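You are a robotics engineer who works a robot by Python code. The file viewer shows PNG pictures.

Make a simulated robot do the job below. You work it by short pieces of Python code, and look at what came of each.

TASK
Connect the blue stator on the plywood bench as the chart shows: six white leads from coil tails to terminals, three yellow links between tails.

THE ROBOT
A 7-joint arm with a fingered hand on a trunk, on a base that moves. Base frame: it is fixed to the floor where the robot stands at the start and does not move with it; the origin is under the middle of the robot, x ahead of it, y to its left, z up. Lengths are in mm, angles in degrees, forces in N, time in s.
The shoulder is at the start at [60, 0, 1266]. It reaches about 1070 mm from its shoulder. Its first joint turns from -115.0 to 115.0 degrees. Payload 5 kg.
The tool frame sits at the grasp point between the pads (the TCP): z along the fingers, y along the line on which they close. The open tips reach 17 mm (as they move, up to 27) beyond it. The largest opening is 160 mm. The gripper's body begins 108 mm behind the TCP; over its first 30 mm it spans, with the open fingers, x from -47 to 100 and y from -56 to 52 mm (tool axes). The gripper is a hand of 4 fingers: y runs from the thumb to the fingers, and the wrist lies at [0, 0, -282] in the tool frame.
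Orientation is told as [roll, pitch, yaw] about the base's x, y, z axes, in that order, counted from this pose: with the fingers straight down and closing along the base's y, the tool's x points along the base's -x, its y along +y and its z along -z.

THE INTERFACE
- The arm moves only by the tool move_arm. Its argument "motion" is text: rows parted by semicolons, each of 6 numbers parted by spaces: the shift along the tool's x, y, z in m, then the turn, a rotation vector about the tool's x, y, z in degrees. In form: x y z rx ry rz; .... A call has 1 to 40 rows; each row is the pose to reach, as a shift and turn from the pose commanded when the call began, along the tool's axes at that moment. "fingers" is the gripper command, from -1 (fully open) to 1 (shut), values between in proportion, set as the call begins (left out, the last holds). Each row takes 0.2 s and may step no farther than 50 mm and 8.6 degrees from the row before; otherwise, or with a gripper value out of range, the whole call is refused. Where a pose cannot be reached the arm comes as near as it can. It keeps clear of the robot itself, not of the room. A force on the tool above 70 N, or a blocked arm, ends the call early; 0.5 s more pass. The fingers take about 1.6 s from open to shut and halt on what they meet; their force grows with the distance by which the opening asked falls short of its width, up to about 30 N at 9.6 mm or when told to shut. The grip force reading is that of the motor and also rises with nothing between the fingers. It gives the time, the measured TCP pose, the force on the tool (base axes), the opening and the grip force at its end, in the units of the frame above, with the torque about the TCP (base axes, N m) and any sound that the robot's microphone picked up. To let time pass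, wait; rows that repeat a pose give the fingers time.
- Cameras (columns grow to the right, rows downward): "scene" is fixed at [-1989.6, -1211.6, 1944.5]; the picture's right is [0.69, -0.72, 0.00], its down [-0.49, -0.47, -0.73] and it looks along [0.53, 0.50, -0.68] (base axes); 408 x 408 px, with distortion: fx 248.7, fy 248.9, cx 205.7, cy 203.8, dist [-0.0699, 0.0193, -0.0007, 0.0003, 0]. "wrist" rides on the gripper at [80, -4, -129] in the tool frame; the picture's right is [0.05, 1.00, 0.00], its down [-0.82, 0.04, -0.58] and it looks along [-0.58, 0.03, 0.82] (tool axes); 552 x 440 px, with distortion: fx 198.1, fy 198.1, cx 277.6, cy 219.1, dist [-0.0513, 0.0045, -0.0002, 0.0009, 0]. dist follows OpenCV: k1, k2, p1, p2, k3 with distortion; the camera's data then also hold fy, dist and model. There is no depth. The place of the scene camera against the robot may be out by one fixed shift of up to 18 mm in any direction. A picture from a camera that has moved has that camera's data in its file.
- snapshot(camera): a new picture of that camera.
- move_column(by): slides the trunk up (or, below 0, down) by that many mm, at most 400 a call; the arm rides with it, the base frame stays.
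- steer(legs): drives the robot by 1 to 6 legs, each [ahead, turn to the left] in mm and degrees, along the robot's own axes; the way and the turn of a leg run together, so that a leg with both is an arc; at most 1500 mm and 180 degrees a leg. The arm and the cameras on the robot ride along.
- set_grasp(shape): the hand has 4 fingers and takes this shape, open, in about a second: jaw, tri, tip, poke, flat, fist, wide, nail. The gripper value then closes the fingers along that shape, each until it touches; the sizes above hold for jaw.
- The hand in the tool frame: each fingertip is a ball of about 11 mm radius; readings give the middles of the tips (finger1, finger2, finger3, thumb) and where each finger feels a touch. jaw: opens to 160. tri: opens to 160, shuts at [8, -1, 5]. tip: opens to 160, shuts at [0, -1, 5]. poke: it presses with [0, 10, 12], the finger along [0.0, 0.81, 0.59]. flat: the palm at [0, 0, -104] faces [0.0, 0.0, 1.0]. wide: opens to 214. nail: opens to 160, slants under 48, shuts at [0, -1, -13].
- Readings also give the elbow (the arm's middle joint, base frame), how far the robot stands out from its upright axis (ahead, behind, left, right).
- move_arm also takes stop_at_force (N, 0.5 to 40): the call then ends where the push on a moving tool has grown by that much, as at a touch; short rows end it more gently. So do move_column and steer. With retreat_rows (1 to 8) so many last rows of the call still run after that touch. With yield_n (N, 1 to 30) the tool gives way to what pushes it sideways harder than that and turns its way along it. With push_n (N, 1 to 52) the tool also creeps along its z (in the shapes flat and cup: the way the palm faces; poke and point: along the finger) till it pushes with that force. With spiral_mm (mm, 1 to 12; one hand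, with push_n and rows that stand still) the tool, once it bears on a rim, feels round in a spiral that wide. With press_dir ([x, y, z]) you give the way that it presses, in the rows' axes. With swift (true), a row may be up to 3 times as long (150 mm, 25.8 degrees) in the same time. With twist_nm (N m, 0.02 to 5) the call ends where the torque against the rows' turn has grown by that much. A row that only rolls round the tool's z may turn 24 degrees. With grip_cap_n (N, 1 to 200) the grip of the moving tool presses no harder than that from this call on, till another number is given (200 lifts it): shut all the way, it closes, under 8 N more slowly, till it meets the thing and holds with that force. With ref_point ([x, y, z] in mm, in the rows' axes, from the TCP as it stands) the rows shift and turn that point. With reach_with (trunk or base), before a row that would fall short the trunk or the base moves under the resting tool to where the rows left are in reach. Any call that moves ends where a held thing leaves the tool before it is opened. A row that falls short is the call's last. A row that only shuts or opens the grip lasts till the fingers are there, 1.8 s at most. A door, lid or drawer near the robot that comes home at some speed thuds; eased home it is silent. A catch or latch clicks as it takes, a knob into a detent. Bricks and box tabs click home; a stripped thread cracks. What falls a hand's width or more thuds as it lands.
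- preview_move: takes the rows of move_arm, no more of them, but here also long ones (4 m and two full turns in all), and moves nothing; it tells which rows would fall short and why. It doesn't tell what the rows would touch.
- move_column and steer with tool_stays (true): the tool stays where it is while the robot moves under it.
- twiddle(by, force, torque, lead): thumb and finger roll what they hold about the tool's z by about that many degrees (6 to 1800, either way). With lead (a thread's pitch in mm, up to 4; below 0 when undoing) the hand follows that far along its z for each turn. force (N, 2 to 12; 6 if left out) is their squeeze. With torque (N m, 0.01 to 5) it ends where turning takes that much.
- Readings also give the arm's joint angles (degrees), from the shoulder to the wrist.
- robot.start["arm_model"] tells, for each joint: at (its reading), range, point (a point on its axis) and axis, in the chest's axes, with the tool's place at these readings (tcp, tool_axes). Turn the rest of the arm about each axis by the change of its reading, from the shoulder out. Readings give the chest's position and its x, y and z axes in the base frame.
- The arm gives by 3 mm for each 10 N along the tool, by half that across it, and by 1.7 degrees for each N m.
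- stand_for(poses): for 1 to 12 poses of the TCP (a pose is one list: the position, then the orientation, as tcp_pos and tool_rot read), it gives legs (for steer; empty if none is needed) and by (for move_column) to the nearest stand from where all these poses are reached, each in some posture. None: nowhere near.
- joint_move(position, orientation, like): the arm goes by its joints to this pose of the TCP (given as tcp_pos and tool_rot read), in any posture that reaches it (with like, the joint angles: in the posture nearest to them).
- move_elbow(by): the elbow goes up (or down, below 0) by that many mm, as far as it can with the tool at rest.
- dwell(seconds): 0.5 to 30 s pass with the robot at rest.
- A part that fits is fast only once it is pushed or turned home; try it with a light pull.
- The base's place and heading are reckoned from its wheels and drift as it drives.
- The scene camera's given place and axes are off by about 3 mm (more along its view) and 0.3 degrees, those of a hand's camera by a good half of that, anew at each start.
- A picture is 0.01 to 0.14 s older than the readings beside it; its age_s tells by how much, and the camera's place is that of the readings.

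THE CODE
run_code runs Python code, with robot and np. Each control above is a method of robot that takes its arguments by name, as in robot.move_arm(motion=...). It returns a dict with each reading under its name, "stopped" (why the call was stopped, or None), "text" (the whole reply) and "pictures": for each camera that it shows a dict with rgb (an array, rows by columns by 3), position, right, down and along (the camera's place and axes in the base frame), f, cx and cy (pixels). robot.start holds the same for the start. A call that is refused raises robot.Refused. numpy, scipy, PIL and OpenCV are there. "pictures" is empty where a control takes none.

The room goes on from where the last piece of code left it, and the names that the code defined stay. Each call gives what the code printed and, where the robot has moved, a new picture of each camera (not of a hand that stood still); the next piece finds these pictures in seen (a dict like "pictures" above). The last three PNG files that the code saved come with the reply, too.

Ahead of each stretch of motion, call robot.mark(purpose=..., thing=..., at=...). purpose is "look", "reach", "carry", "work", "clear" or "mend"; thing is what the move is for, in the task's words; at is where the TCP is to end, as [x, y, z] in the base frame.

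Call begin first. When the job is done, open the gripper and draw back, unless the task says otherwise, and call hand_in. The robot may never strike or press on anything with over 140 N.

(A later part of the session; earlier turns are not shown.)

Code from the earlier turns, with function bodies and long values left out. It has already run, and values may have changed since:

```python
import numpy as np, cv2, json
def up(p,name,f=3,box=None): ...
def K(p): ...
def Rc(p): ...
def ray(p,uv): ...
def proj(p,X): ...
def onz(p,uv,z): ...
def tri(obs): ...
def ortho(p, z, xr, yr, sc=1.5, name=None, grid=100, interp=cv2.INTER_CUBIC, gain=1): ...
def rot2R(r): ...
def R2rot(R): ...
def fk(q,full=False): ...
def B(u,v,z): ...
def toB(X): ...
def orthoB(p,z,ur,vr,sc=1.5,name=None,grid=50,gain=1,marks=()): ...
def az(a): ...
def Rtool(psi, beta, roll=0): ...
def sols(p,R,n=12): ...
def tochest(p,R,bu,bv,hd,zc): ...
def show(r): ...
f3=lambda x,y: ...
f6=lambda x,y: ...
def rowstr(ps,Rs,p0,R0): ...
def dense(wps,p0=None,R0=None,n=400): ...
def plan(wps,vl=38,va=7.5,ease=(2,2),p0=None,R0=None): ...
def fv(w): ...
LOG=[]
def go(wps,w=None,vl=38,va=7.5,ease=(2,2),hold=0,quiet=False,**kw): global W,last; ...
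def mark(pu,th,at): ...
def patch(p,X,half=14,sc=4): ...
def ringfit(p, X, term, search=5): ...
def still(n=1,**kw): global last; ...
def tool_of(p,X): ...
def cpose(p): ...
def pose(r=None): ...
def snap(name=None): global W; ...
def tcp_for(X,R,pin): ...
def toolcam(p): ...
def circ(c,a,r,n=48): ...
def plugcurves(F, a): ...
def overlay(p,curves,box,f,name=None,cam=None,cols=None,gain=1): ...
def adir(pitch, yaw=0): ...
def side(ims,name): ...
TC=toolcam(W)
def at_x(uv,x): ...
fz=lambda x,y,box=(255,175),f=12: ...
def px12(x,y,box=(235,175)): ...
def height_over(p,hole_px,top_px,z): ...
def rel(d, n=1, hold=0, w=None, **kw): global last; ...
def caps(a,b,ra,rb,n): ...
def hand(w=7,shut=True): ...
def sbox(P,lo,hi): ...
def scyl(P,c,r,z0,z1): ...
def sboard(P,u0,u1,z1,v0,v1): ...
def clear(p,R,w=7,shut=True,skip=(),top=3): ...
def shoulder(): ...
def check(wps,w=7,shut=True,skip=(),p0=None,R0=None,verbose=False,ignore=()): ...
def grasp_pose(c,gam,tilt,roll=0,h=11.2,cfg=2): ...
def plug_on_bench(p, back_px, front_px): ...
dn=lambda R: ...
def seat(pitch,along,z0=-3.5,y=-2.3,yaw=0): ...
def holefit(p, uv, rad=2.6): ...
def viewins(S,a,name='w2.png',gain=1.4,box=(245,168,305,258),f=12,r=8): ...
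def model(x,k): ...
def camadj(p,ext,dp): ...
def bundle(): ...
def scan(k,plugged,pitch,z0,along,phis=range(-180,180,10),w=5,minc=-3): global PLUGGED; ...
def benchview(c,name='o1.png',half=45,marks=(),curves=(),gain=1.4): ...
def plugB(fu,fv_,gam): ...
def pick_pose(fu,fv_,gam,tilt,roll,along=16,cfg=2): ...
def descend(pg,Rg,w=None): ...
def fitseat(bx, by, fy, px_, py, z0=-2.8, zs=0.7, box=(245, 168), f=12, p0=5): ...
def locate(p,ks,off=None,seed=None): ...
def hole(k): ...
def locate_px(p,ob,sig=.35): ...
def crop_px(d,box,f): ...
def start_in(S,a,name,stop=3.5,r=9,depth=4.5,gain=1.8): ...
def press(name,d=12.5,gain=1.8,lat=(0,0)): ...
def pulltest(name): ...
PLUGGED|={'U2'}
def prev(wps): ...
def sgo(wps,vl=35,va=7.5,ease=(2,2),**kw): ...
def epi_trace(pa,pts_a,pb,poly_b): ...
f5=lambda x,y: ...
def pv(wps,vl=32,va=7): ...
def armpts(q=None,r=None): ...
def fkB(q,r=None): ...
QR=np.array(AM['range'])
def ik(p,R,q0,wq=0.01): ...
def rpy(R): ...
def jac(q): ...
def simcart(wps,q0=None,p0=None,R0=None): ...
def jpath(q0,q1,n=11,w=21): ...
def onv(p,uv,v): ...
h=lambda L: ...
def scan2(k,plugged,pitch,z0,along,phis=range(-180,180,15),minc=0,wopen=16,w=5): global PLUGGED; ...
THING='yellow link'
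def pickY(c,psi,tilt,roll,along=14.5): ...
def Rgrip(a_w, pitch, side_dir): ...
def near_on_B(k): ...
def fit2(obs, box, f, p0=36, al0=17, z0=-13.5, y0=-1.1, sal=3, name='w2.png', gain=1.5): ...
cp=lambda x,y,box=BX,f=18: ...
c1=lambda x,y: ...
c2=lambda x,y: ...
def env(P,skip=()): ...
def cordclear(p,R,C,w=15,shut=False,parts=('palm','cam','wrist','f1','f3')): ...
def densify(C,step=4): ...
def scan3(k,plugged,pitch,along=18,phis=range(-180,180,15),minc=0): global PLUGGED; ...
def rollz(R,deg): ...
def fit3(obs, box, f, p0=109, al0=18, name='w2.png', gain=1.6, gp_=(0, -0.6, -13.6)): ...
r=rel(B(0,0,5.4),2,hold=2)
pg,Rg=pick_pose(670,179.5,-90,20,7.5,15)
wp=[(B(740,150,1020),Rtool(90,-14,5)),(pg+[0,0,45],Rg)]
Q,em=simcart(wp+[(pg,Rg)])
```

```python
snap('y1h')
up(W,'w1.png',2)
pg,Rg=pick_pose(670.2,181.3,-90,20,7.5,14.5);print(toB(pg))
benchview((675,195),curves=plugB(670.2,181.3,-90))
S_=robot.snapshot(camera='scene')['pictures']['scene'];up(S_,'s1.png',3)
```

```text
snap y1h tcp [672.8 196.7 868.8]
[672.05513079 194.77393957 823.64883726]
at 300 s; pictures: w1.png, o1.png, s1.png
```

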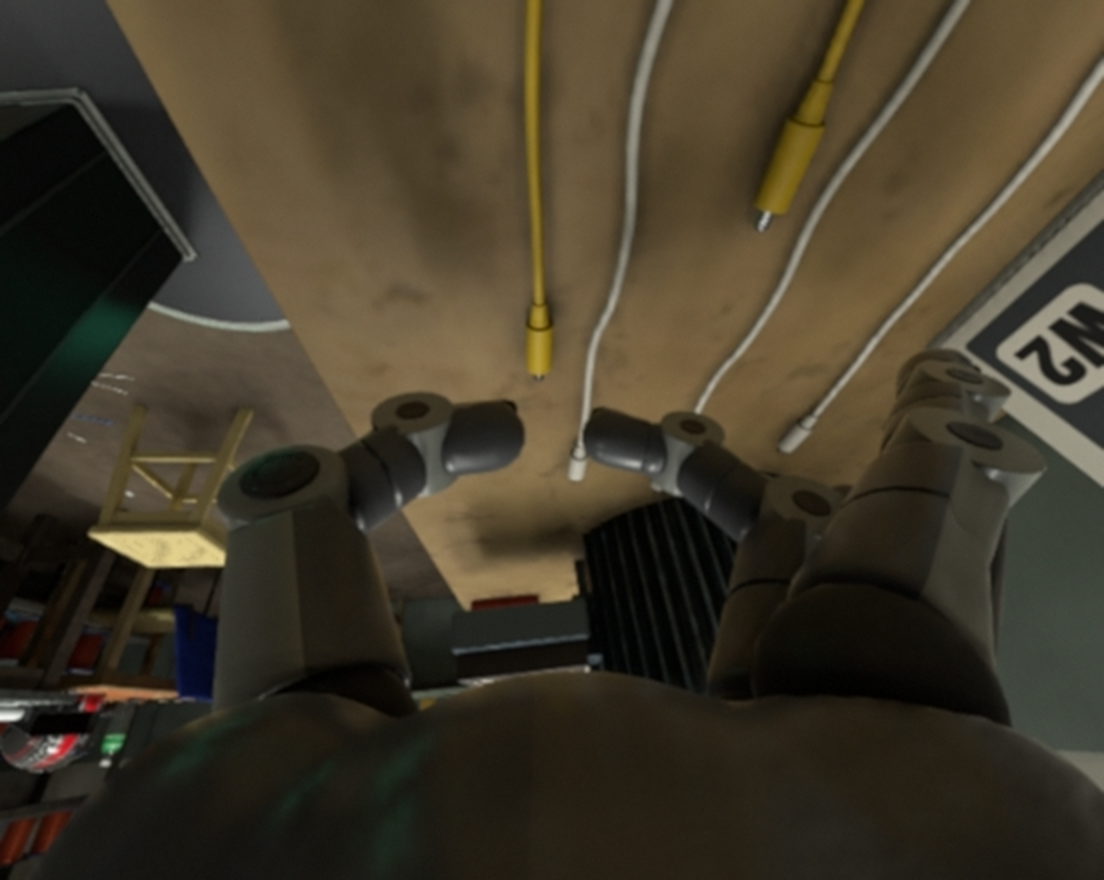

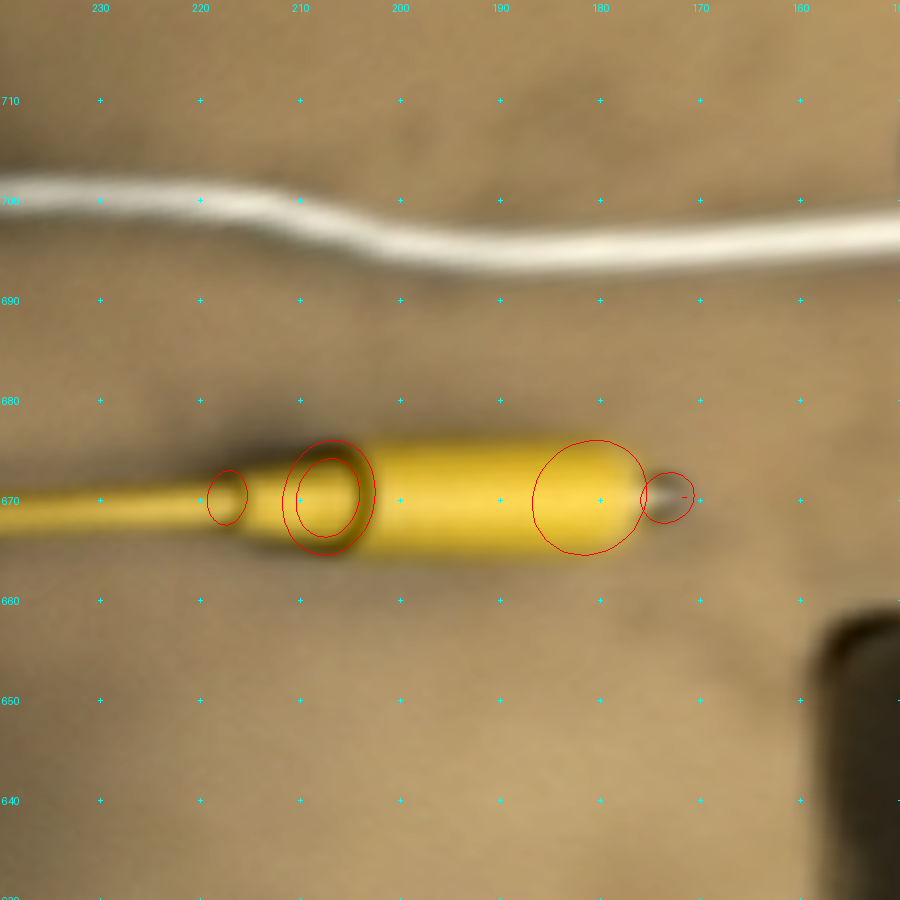

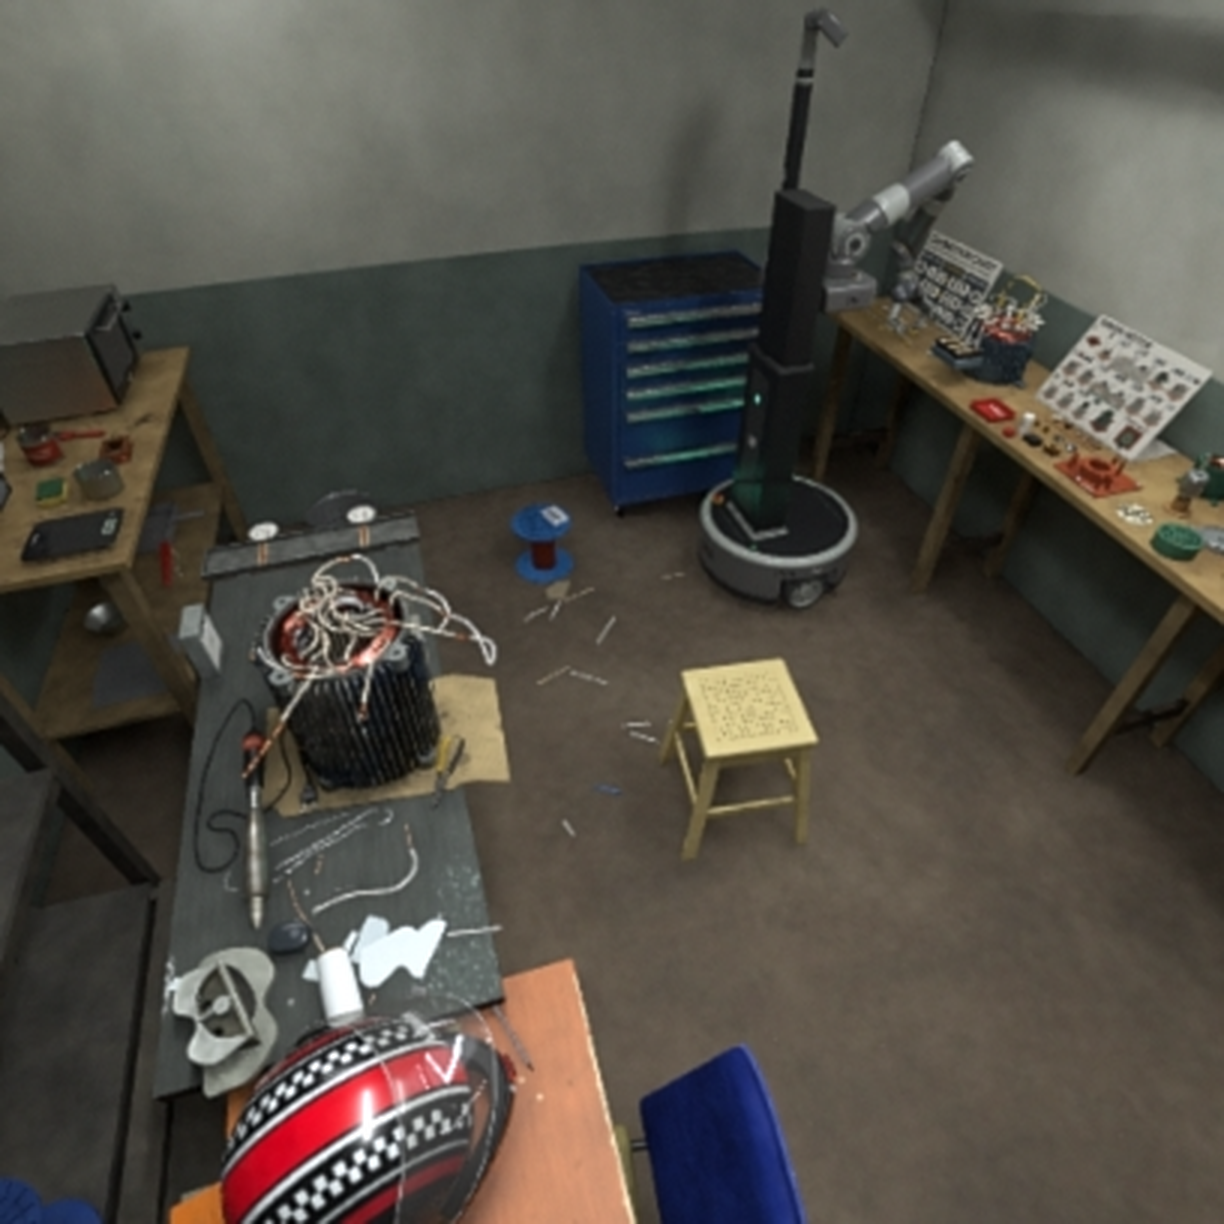

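```python
mark('reach',THING,pg)
descend(pg,Rg)
snap('y1d');overlay(W,plugB(670.2,181.3,-90),(225,150,335,260),8,'w2.png',gain=1.6)
```

```text
["joints allow a turn about the tool's z of: [130.0, -250.0]"]
t 302.5 tcpB [671.4 193.6 822.5] rot [7.7, -19.8, -122.3] F [-0.2 -0.5  2.2] w 20.1 g 0.0 stop stopped in row 5: the force on the tool changed by as much as was asked; the commanded pose now lies on the row's line, as far along as the tool got
  q [-1.4, 62.5, 32.7, 109.2, -95.9, 59.5, 78.2] tips [-0.7, 20.1, -12.1] [-0.3, -22.3, -14.1]
  rows 5 err [-0.7 -1.2  4.9] [ 0.16  0.21 -0.17]
   ['touch: [-, -, -, [8.0, -22.9, -3.5]]', "joints allow a turn about the tool's z of: [130.0, -250.0]", "stopped in row 5: the force on the tool changed by as much as was asked; the commanded pose now lies on the row's line, as far along as the tool got"]
  expected z 823.6 torque [0.05, 0.03, -0.01] [[30.3, 124.4, -15.1], [-0.7, 20.1, -12.1], [-30.3, 123.1, -13.2], [-0.3, -22.3, -14.1]]
  snap y1d tcp [672.2 194.4 823.8]
at 302 s; pictures: scene, wrist, w2.png
```

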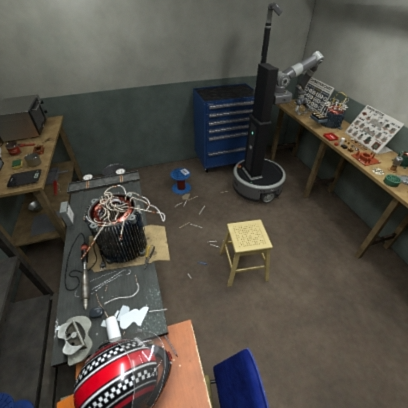

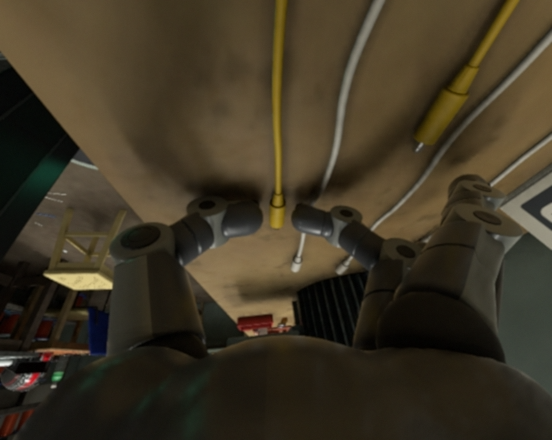

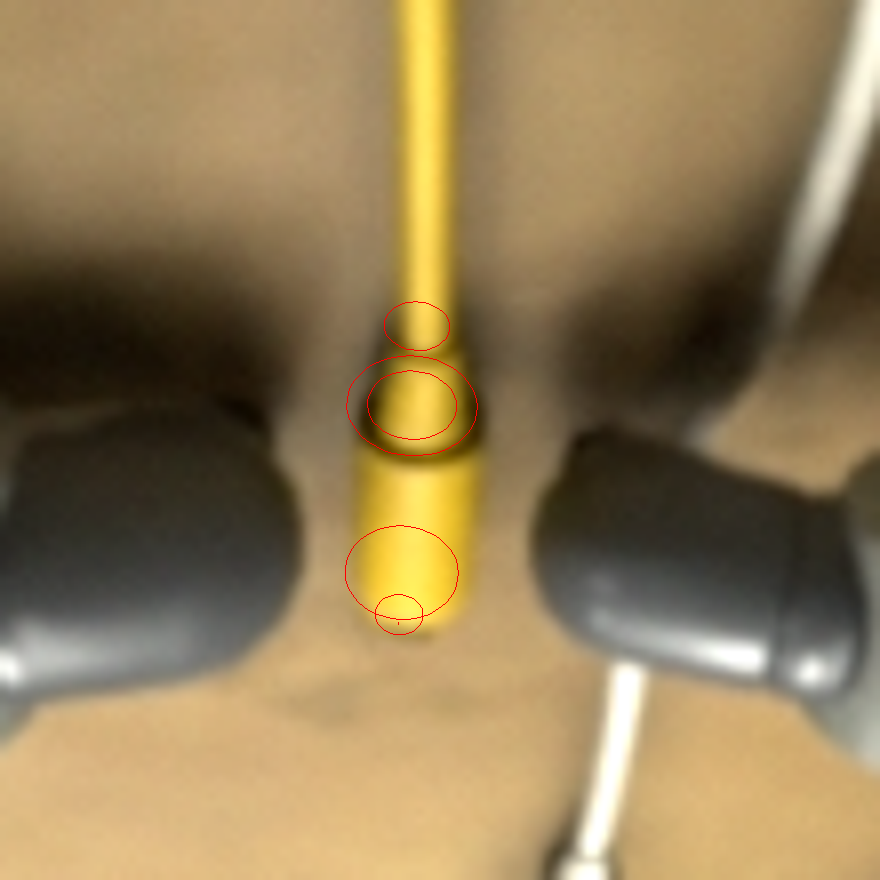

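```python
mark('work',THING,pg)
still(3,fingers=1,push_n=4,press_dir=dn(Rg),grip_cap_n=7)
t,R=pose()
mark('carry',THING,t+[0,0,40])
rel(B(0,0,40),5)
snap('y1l');overlay(W,[],(245,168,305,258),12,'w2.png',gain=1.6)
```

```text
t 304.9 tcpB [674.3 194.7 823.7] rot [8.8, -19.6, -122.6] F [1.6 0.1 4.7] w 4.8 g 7.3 stop None
  q [-1.5, 62.4, 32.5, 109.5, -96.9, 59.1, 79.6] tips [0.4, 11.9, -12.7] [-0.1, -15.7, -14.0]
   ['touch: [-, [-1.7, 4.9, -2.6], -, [-2.2, -7.0, -4.3]]']
t 306.4 tcpB [674.4 190.6 862. ] rot [7.9, -19.8, -122.3] F [-0.2 -0.4  1.3] w 3.9 g 2.5 stop None
  q [0.1, 57.5, 34.5, 111.4, -92.4, 60.6, 74.7] tips [0.4, 11.9, -12.7] [-0.1, -15.7, -14.0]
   ['touch: [-, [-1.0, 3.2, -1.4], -, [-0.7, -7.3, -2.9]]']
  snap y1l tcp [674.2 192.3 861.2]
at 306 s; pictures: scene, wrist, w2.png
```

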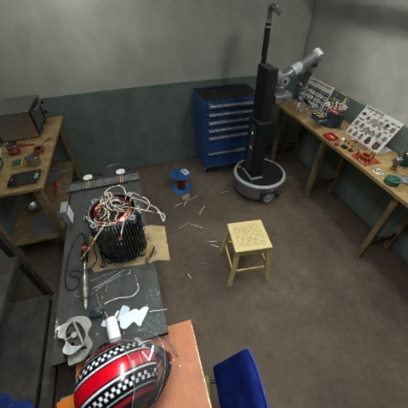

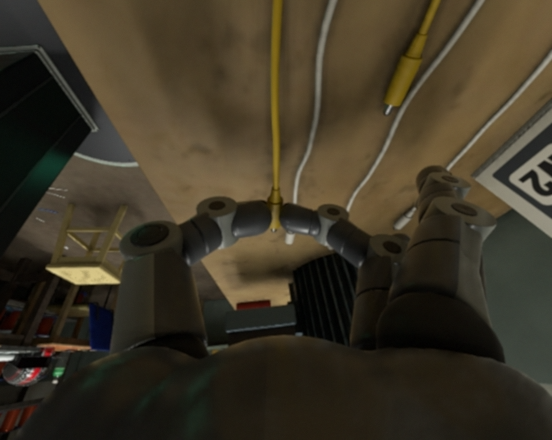

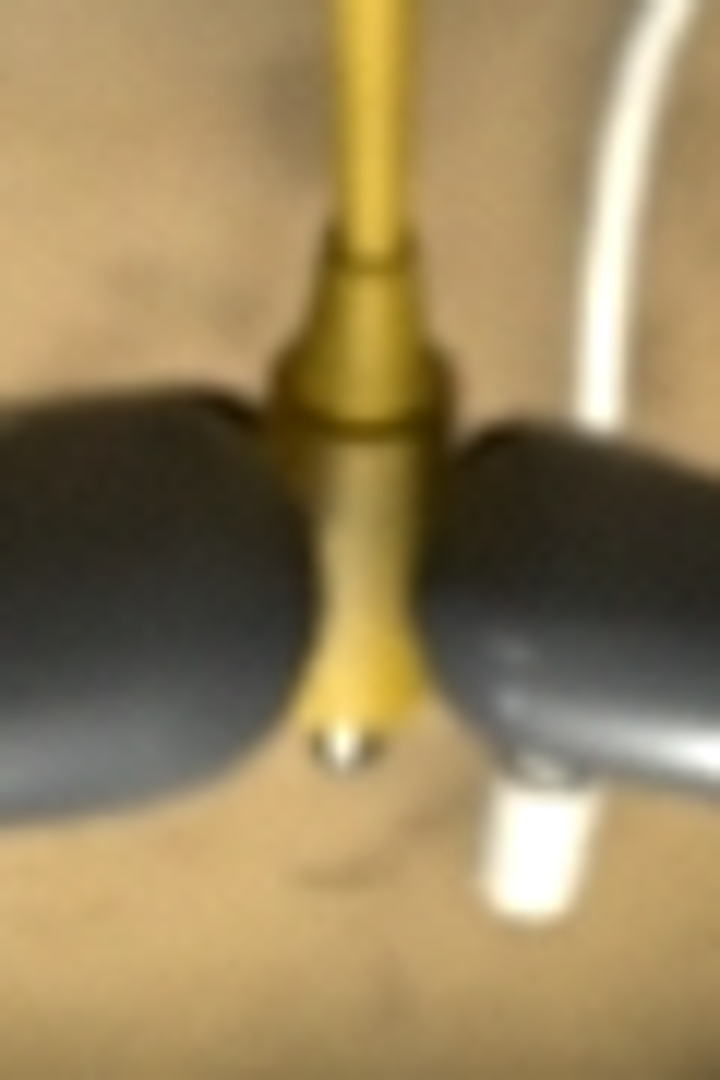

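```python
F_,a_,PIN=fitseat(360,435,735,345,770);print(F_,a_,PIN)
overlay(W,plugcurves(F_,a_),(245,168,305,258),12,'w2.png',cam=TC,gain=1.6)
print([(round(l['time']),l['width'],l['grip_force']) for l in LOG if l['width']<8])
```

```text
seat pitch,along,z0,y,yaw [11.9 14.1 -2.9 -2.7  0.5] res [ 0.   0.3 -0.9 -0.   0.7]
[-13.79363594  -2.60964473   0.04276925] [-0.97858178  0.0084297   0.20568579] [-23.57945373  -2.52534778   2.0996271 ]
[(13, 3.7, 4.9), (23, 5.2, 4.7), (24, 5.2, 4.7), (29, 4.2, 5.3), (30, 4.2, 4.9), (31, 4.2, 4.7), (33, 4.1, 4.7), (34, 2.2, 18.0), (36, 2.0, 17.6), (40, 7.3, 25.1), (42, 5.1, 25.4), (43, 5.0, 24.8), (44, 5.0, 25.2), (58, 5.6, 4.5), (59, 3.0, 19.5), (60, 2.1, 8.7), (68, 0.8, 9.0), (69, 0.9, 9.0), (72, 0.9, 19.1), (74, 0.3, 29.6), (75, 0.0, 28.1), (87, 4.3, 7.9), (88, 4.2, 7.1), (93, 4.2, 7.5), (95, 4.2, 7.1), (97, 4.1, 6.6), (97, 1.9, 30.2), (100, 0.1, 29.7), (103, 5.8, 24.9), (105, 5.8, 24.9), (106, 4.9, 24.9), (107, 4.9, 25.5), (108, 4.9, 25.4), (110, 5.5, 25.1), (112, 5.3, 25.7), (127, 2.9, 7.1), (128, 2.7, 3.3), (135, 1.6, 3.6), (139, 1.6, 3.6), (141, 1.6, 3.4), (141, 0.7, 13.5), (143, 0.1, 30.3), (144, 0.1, 29.8), (145, 0.1, 30.1), (161, 5.1, 6.7), (163, 4.8, 7.3), (169, 2.9, 3.3), (172, 2.9, 2.8), (174, 2.8, 3.3), (176, 2.4, 2.8), (177, 2.1, 13.7), (179, 0.0, 5.3), (183, 4.5, 25.1), (185, 4.5, 25.4), (186, 4.4, 24.7), (187, 3.8, 25.2), (206, 5.9, 7.6), (208, 4.8, 3.3), (215, 2.6, 3.0), (218, 3.2, 2.7), (219, 3.2, 2.9), (220, 2.6, 13.4), (222, 1.3, 29.8), (223, 1.3, 29.5), (237, 5.4, 6.7), (238, 4.2, 2.9), (241, 3.0, 3.1), (254, 7.5, 20.4), (257, 7.5, 20.2), (259, 7.5, 19.9), (261, 6.6, 25.7), (262, 5.7, 25.0), (279, 6.8, 19.8), (286, 6.5, 19.9), (290, 6.5, 19.6), (291, 6.6, 19.8), (293, 6.9, 24.6), (294, 6.3, 24.8), (305, 4.8, 7.3),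 (306, 3.9, 2.5)]
at 306 s; pictures: w2.png
```

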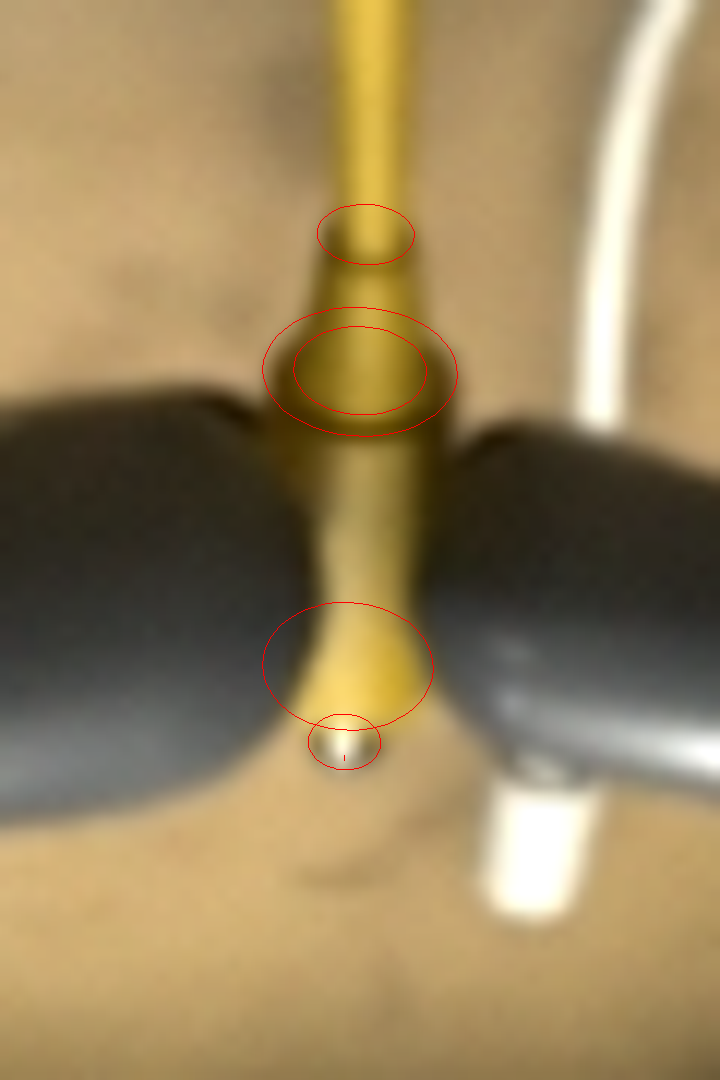

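```python
R12=Rtool(-45,80)
wpsA=[(B(700,185,920),Rtool(70,-10,4)),(B(740,170,980),Rtool(20,0)),(B(800,110,1085),Rtool(15,60)),(B(775,10,1105),Rtool(-25,75)),(B(748,-100,1090),R12)]
print(pv(wpsA));check(wpsA)
Q,em=simcart(wpsA);print(em,len(Q));print(Q[::5].round(0));print(np.abs(np.diff(Q,axis=0)).max(0))
scan2('12',PLUGGED,10,-2.9,14.1,phis=range(-100,30,10))
```

```text
(31, 'every row is in reach')
n 66 wrist dist 317 533 min at 52 [(15.8, 'f3', 'tags', 36), (26.5, 'f3', 'plug4', 44), (27.7, 'f3', 'tails', 45), (39.3, 'f1', 'bench', 0), (47.8, 'f2', 'plug11', 65)]
80.64101880166339 80
[[   2.   57.   36.  111.  -91.   61.   74.]
 [   9.   54.   41.  110.  -82.   60.   72.]
 [  14.   52.   44.  108.  -76.   60.   75.]
 [  17.   51.   45.  107.  -72.   60.   82.]
 [  20.   50.   46.  106.  -68.   59.   91.]
 [  22.   49.   47.  106.  -65.   57.   99.]
 [  25.   46.   48.  110.  -64.   50.  109.]
 [  29.   38.   47.  118.  -69.   32.  125.]
 [  22.   28.   34.  126.  -91.   11.  160.]
 [  55.   50.   70.  132. -136.   41.  170.]
 [  64.   66.   76.  137. -162.   54.  170.]
 [  66.   66.   79.  139. -164.   61.  171.]
 [  63.   63.   81.  140. -164.   77.  172.]
 [  59.   60.   81.  140. -164.   93.  172.]
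 [  54.   58.   79.  137. -164.  108.  172.]
 [  52.   55.   74.  135. -164.  117.  172.]]
[12.13507875 12.31549292 14.01681354  1.9445177  14.54999544 10.55406673
 15.00652854]
12 pitch 10 -80:5 -70:6 -60:6 -50:5 -40:4 -30:4 -20:4 -10:4 0:6 10:6
at 306 s; pictures: scene, wrist
```

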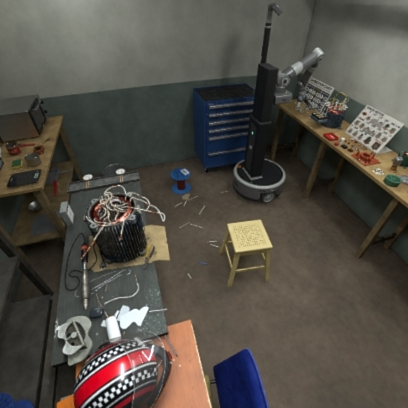

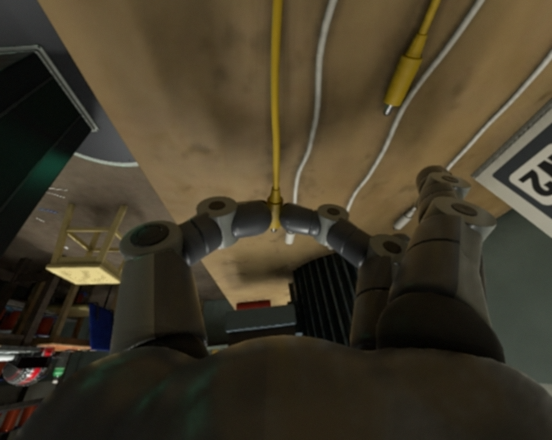

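```python
import itertools
res=[]
for ps2,ps3,b3,u3,v3,ps4 in itertools.product([20,35],[15,30,45],[50,65],[790,820],[110,150],[-25,-5]):
    w=[(B(700,185,920),Rtool(70,-10,4)),(B(745,175,985),Rtool(ps2,5)),(B(u3,v3,1090),Rtool(ps3,b3)),(B(785,15,1115),Rtool(ps4,78)),(B(748,-100,1090),R12)]
    Q,em=simcart(w)
    res.append((round(em,1),round(np.abs(np.diff(Q,axis=0)).max(),1),round(np.abs(np.diff(Q,axis=0)).sum()),(ps2,ps3,b3,u3,v3,ps4),Q[-1].round(0).tolist(),round(Q[:,3].max())))
for r in sorted(res,key=lambda r:(r[0]>1,r[1]))[:12]: print(r)
print(QR)
```

```text
(np.float64(0.1), np.float64(5.8), 732, (20, 45, 65, 790, 110, -25), [29.0, 51.0, 37.0, 137.0, 86.0, -125.0, 114.0], 146)
(np.float64(0.2), np.float64(5.9), 733, (20, 45, 65, 790, 110, -5), [37.0, 56.0, 45.0, 137.0, 87.0, -133.0, 113.0], 146)
(np.float64(0.2), np.float64(6.1), 695, (35, 45, 65, 790, 150, -5), [40.0, 58.0, 48.0, 137.0, 87.0, -137.0, 113.0], 146)
(np.float64(0.3), np.float64(6.2), 706, (20, 45, 65, 820, 150, -25), [22.0, 47.0, 30.0, 137.0, 85.0, -118.0, 115.0], 143)
(np.float64(0.3), np.float64(6.4), 729, (20, 45, 65, 820, 110, -5), [41.0, 60.0, 49.0, 137.0, 88.0, -139.0, 113.0], 146)
(np.float64(0.3), np.float64(6.4), 709, (20, 45, 65, 820, 150, -5), [31.0, 52.0, 39.0, 137.0, 86.0, -126.0, 114.0], 146)
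(np.float64(0.1), np.float64(6.4), 692, (35, 45, 65, 790, 150, -25), [31.0, 51.0, 39.0, 137.0, 86.0, -126.0, 114.0], 145)
(np.float64(0.1), np.float64(6.9), 723, (20, 45, 65, 820, 110, -25), [32.0, 52.0, 40.0, 137.0, 86.0, -127.0, 114.0], 144)
(np.float64(0.3), np.float64(6.9), 689, (35, 45, 65, 820, 150, -5), [42.0, 60.0, 50.0, 137.0, 88.0, -140.0, 113.0], 146)
(np.float64(0.5), np.float64(7.1), 721, (20, 45, 65, 790, 150, -25), [20.0, 46.0, 28.0, 137.0, 85.0, -116.0, 115.0], 145)
(np.float64(0.0), np.float64(7.2), 679, (35, 45, 65, 820, 150, -25), [31.0, 52.0, 39.0, 137.0, 86.0, -127.0, 114.0], 143)
(np.float64(0.5), np.float64(7.3), 718, (20, 45, 65, 790, 150, -5), [28.0, 50.0, 36.0, 137.0, 86.0, -123.0, 114.0], 146)
[[-112.  112.]
 [ -18.  155.]
 [-147.  147.]
 [   2.  147.]
 [-164.  164.]
 [-164.  164.]
 [-172.  172.]]
at 306 s; pictures: none, as the robot has not moved
```

```python
CORD={}
CORD['Y104']=densify(np.array([(839,-22,1063),(850,-30,1110),(875,-65,1145),(885,-90,1150),(860,-130,1140),(815,-155,1105),(801,-160,1063)],float))
CORD['V2b']=densify(np.array([(822,-20,1035),(815,-45,1065),(805,-70,1085),(780,-125,1092),(769,-141,1063)],float))
def pathcord(wps,names,w=5,shut=True,p0=None,R0=None,parts=('palm','cam','wrist','f1','f3','f2','th')):
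    P,Rs=plan(wps,15,3,(0,0),p0,R0);o={}
    for n in names:
        o[n]=min((cordclear(p,R,CORD[n],w,shut,parts)+(i,)) for i,(p,R) in enumerate(zip(P,Rs)))
    return o
print(list(hand(5,True).keys()))
```

```text
['thumb', 'f2', 'f1', 'f3', 'palm', 'cam', 'wrist']
at 306 s; pictures: none, as the robot has not moved
```

```python
def pathcord(wps,names,w=5,shut=True,p0=None,R0=None,parts=('palm','cam','wrist','f1','f3','f2','thumb')):
    P,Rs=plan(wps,15,3,(0,0),p0,R0);o={}
    for n in names:
        o[n]=min((cordclear(p,R,CORD[n],w,shut,parts)+(i,)) for i,(p,R) in enumerate(zip(P,Rs)))
    return o
for ps3,v3,ps4,v4,z4 in [(45,175,5,150,1110),(45,190,0,160,1110),(40,185,-10,140,1115),(35,185,-15,130,1115)]:
    w=[(B(700,185,920),Rtool(70,-10,4)),(B(750,188,990),Rtool(42,10)),(B(812,v3,1085),Rtool(ps3,62)),(B(805,v4,z4),Rtool(ps4,78)),(B(765,30,1115),Rtool(-40,80)),(B(745,-100,1088),R12)]
    Q,em=simcart(w)
    print((round(em,1),round(np.abs(np.diff(Q,axis=0)).max(),1),round(np.abs(np.diff(Q,axis=0)).sum()),Q[-1].round(0).tolist(),round(Q[:,3].max())))
    check(w);print(pathcord(w,['Y104','V2b']),pv(w))
```

```text
(np.float64(0.1), np.float64(6.9), 749, [31.0, 52.0, 39.0, 138.0, 87.0, -127.0, 115.0], 141)
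n 75 wrist dist 333 518 min at 49 [(38.5, 'f1', 'bench', 0), (48.8, 'f2', 'plug11', 74), (48.9, 'f3', 'tags', 71), (51.4, 'thumb', 'tails', 74), (65.6, 'f3', 'plug4', 53)]
{'Y104': (67.7, 'f3', 52), 'V2b': (32.3, 'thumb', 74)} (35, 'every row is in reach')
(np.float64(0.1), np.float64(6.9), 738, [25.0, 49.0, 33.0, 138.0, 86.0, -121.0, 115.0], 140)
n 75 wrist dist 338 518 min at 48 [(38.5, 'f1', 'bench', 0), (48.8, 'f2', 'plug11', 74), (49.0, 'f3', 'tags', 71), (51.4, 'thumb', 'tails', 74), (69.1, 'thumb', 'plug4', 72)]
{'Y104': (69.9, 'thumb', 71), 'V2b': (32.3, 'thumb', 74)} (35, 'every row is in reach')
(np.float64(0.5), np.float64(7.8), 740, [12.0, 44.0, 20.0, 138.0, 85.0, -109.0, 116.0], 140)
n 73 wrist dist 338 518 min at 47 [(38.5, 'f1', 'bench', 0), (48.8, 'f2', 'plug11', 72), (49.2, 'f3', 'tags', 69), (51.4, 'thumb', 'tails', 72), (69.5, 'thumb', 'plug4', 70)]
{'Y104': (70.5, 'thumb', 70), 'V2b': (32.3, 'thumb', 72)} (34, 'every row is in reach')
(np.float64(1.0), np.float64(11.6), 754, [-0.0, 42.0, 8.0, 138.0, 84.0, -101.0, 117.0], 140)
n 71 wrist dist 341 518 min at 45 [(38.6, 'f1', 'bench', 0), (48.8, 'f2', 'plug11', 70), (49.5, 'f3', 'tags', 67), (51.4, 'thumb', 'tails', 70), (69.9, 'thumb', 'plug4', 68)]
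{'Y104': (70.9, 'thumb', 68), 'V2b': (32.3, 'thumb', 70)} (33, 'every row is in reach')
at 306 s; pictures: scene, wrist
```

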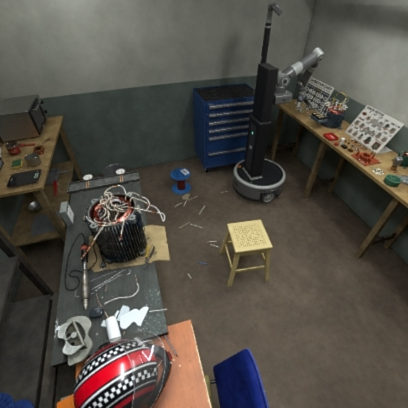

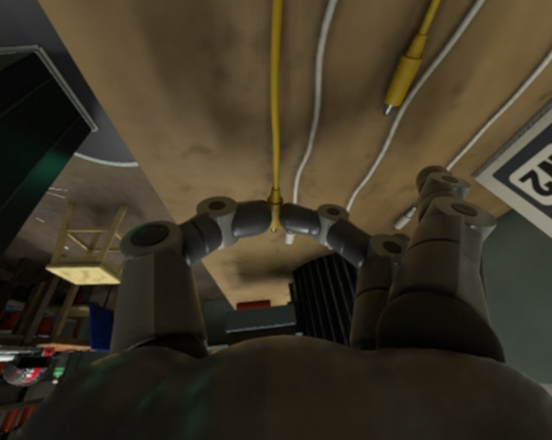

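```python
mark('carry',THING,B(745,-100,1088))
w=[(B(700,185,920),Rtool(70,-10,4)),(B(750,188,990),Rtool(42,10)),(B(812,190,1085),Rtool(45,62)),(B(805,160,1110),Rtool(0,78)),(B(775,70,1115),Rtool(-30,80))]
sgo(w,vl=32,va=7)
snap('y1c');up(W,'w1.png',2);overlay(W,plugcurves(F_,a_),(245,168,305,258),12,'w2.png',cam=TC,gain=1.6)
S_=robot.snapshot(camera='scene')['pictures']['scene'];up(S_,'s1.png',8,(270,50,380,160))
```

```text
t 308.5 tcpB [729.5 187.6 965.2] rot [3.2, 2.1, -156.1] F [0.2 0.9 0.4] w 0.1 g 4.7 stop stopped in row 9: the held thing left the tool; the commanded pose is now the measured one
  q [23.0, 48.9, 48.9, 110.3, -70.3, 51.8, 82.5] tips [0.9, 8.7, -10.7] [-0.5, -12.9, -13.3]
  rows 29 err [ -45.5  117.6 -149.8] [22.92 80.57 67.07]
   ["joints allow a turn about the tool's z of: [200.0, -250.0]", 'heard: thud', 'stopped in row 9: the held thing left the tool; the commanded pose is now the measured one']
  snap y1c tcp [728.9 186.6 966.1]
at 310 s; pictures: scene, wrist, w1.png, w2.png, s1.png
```

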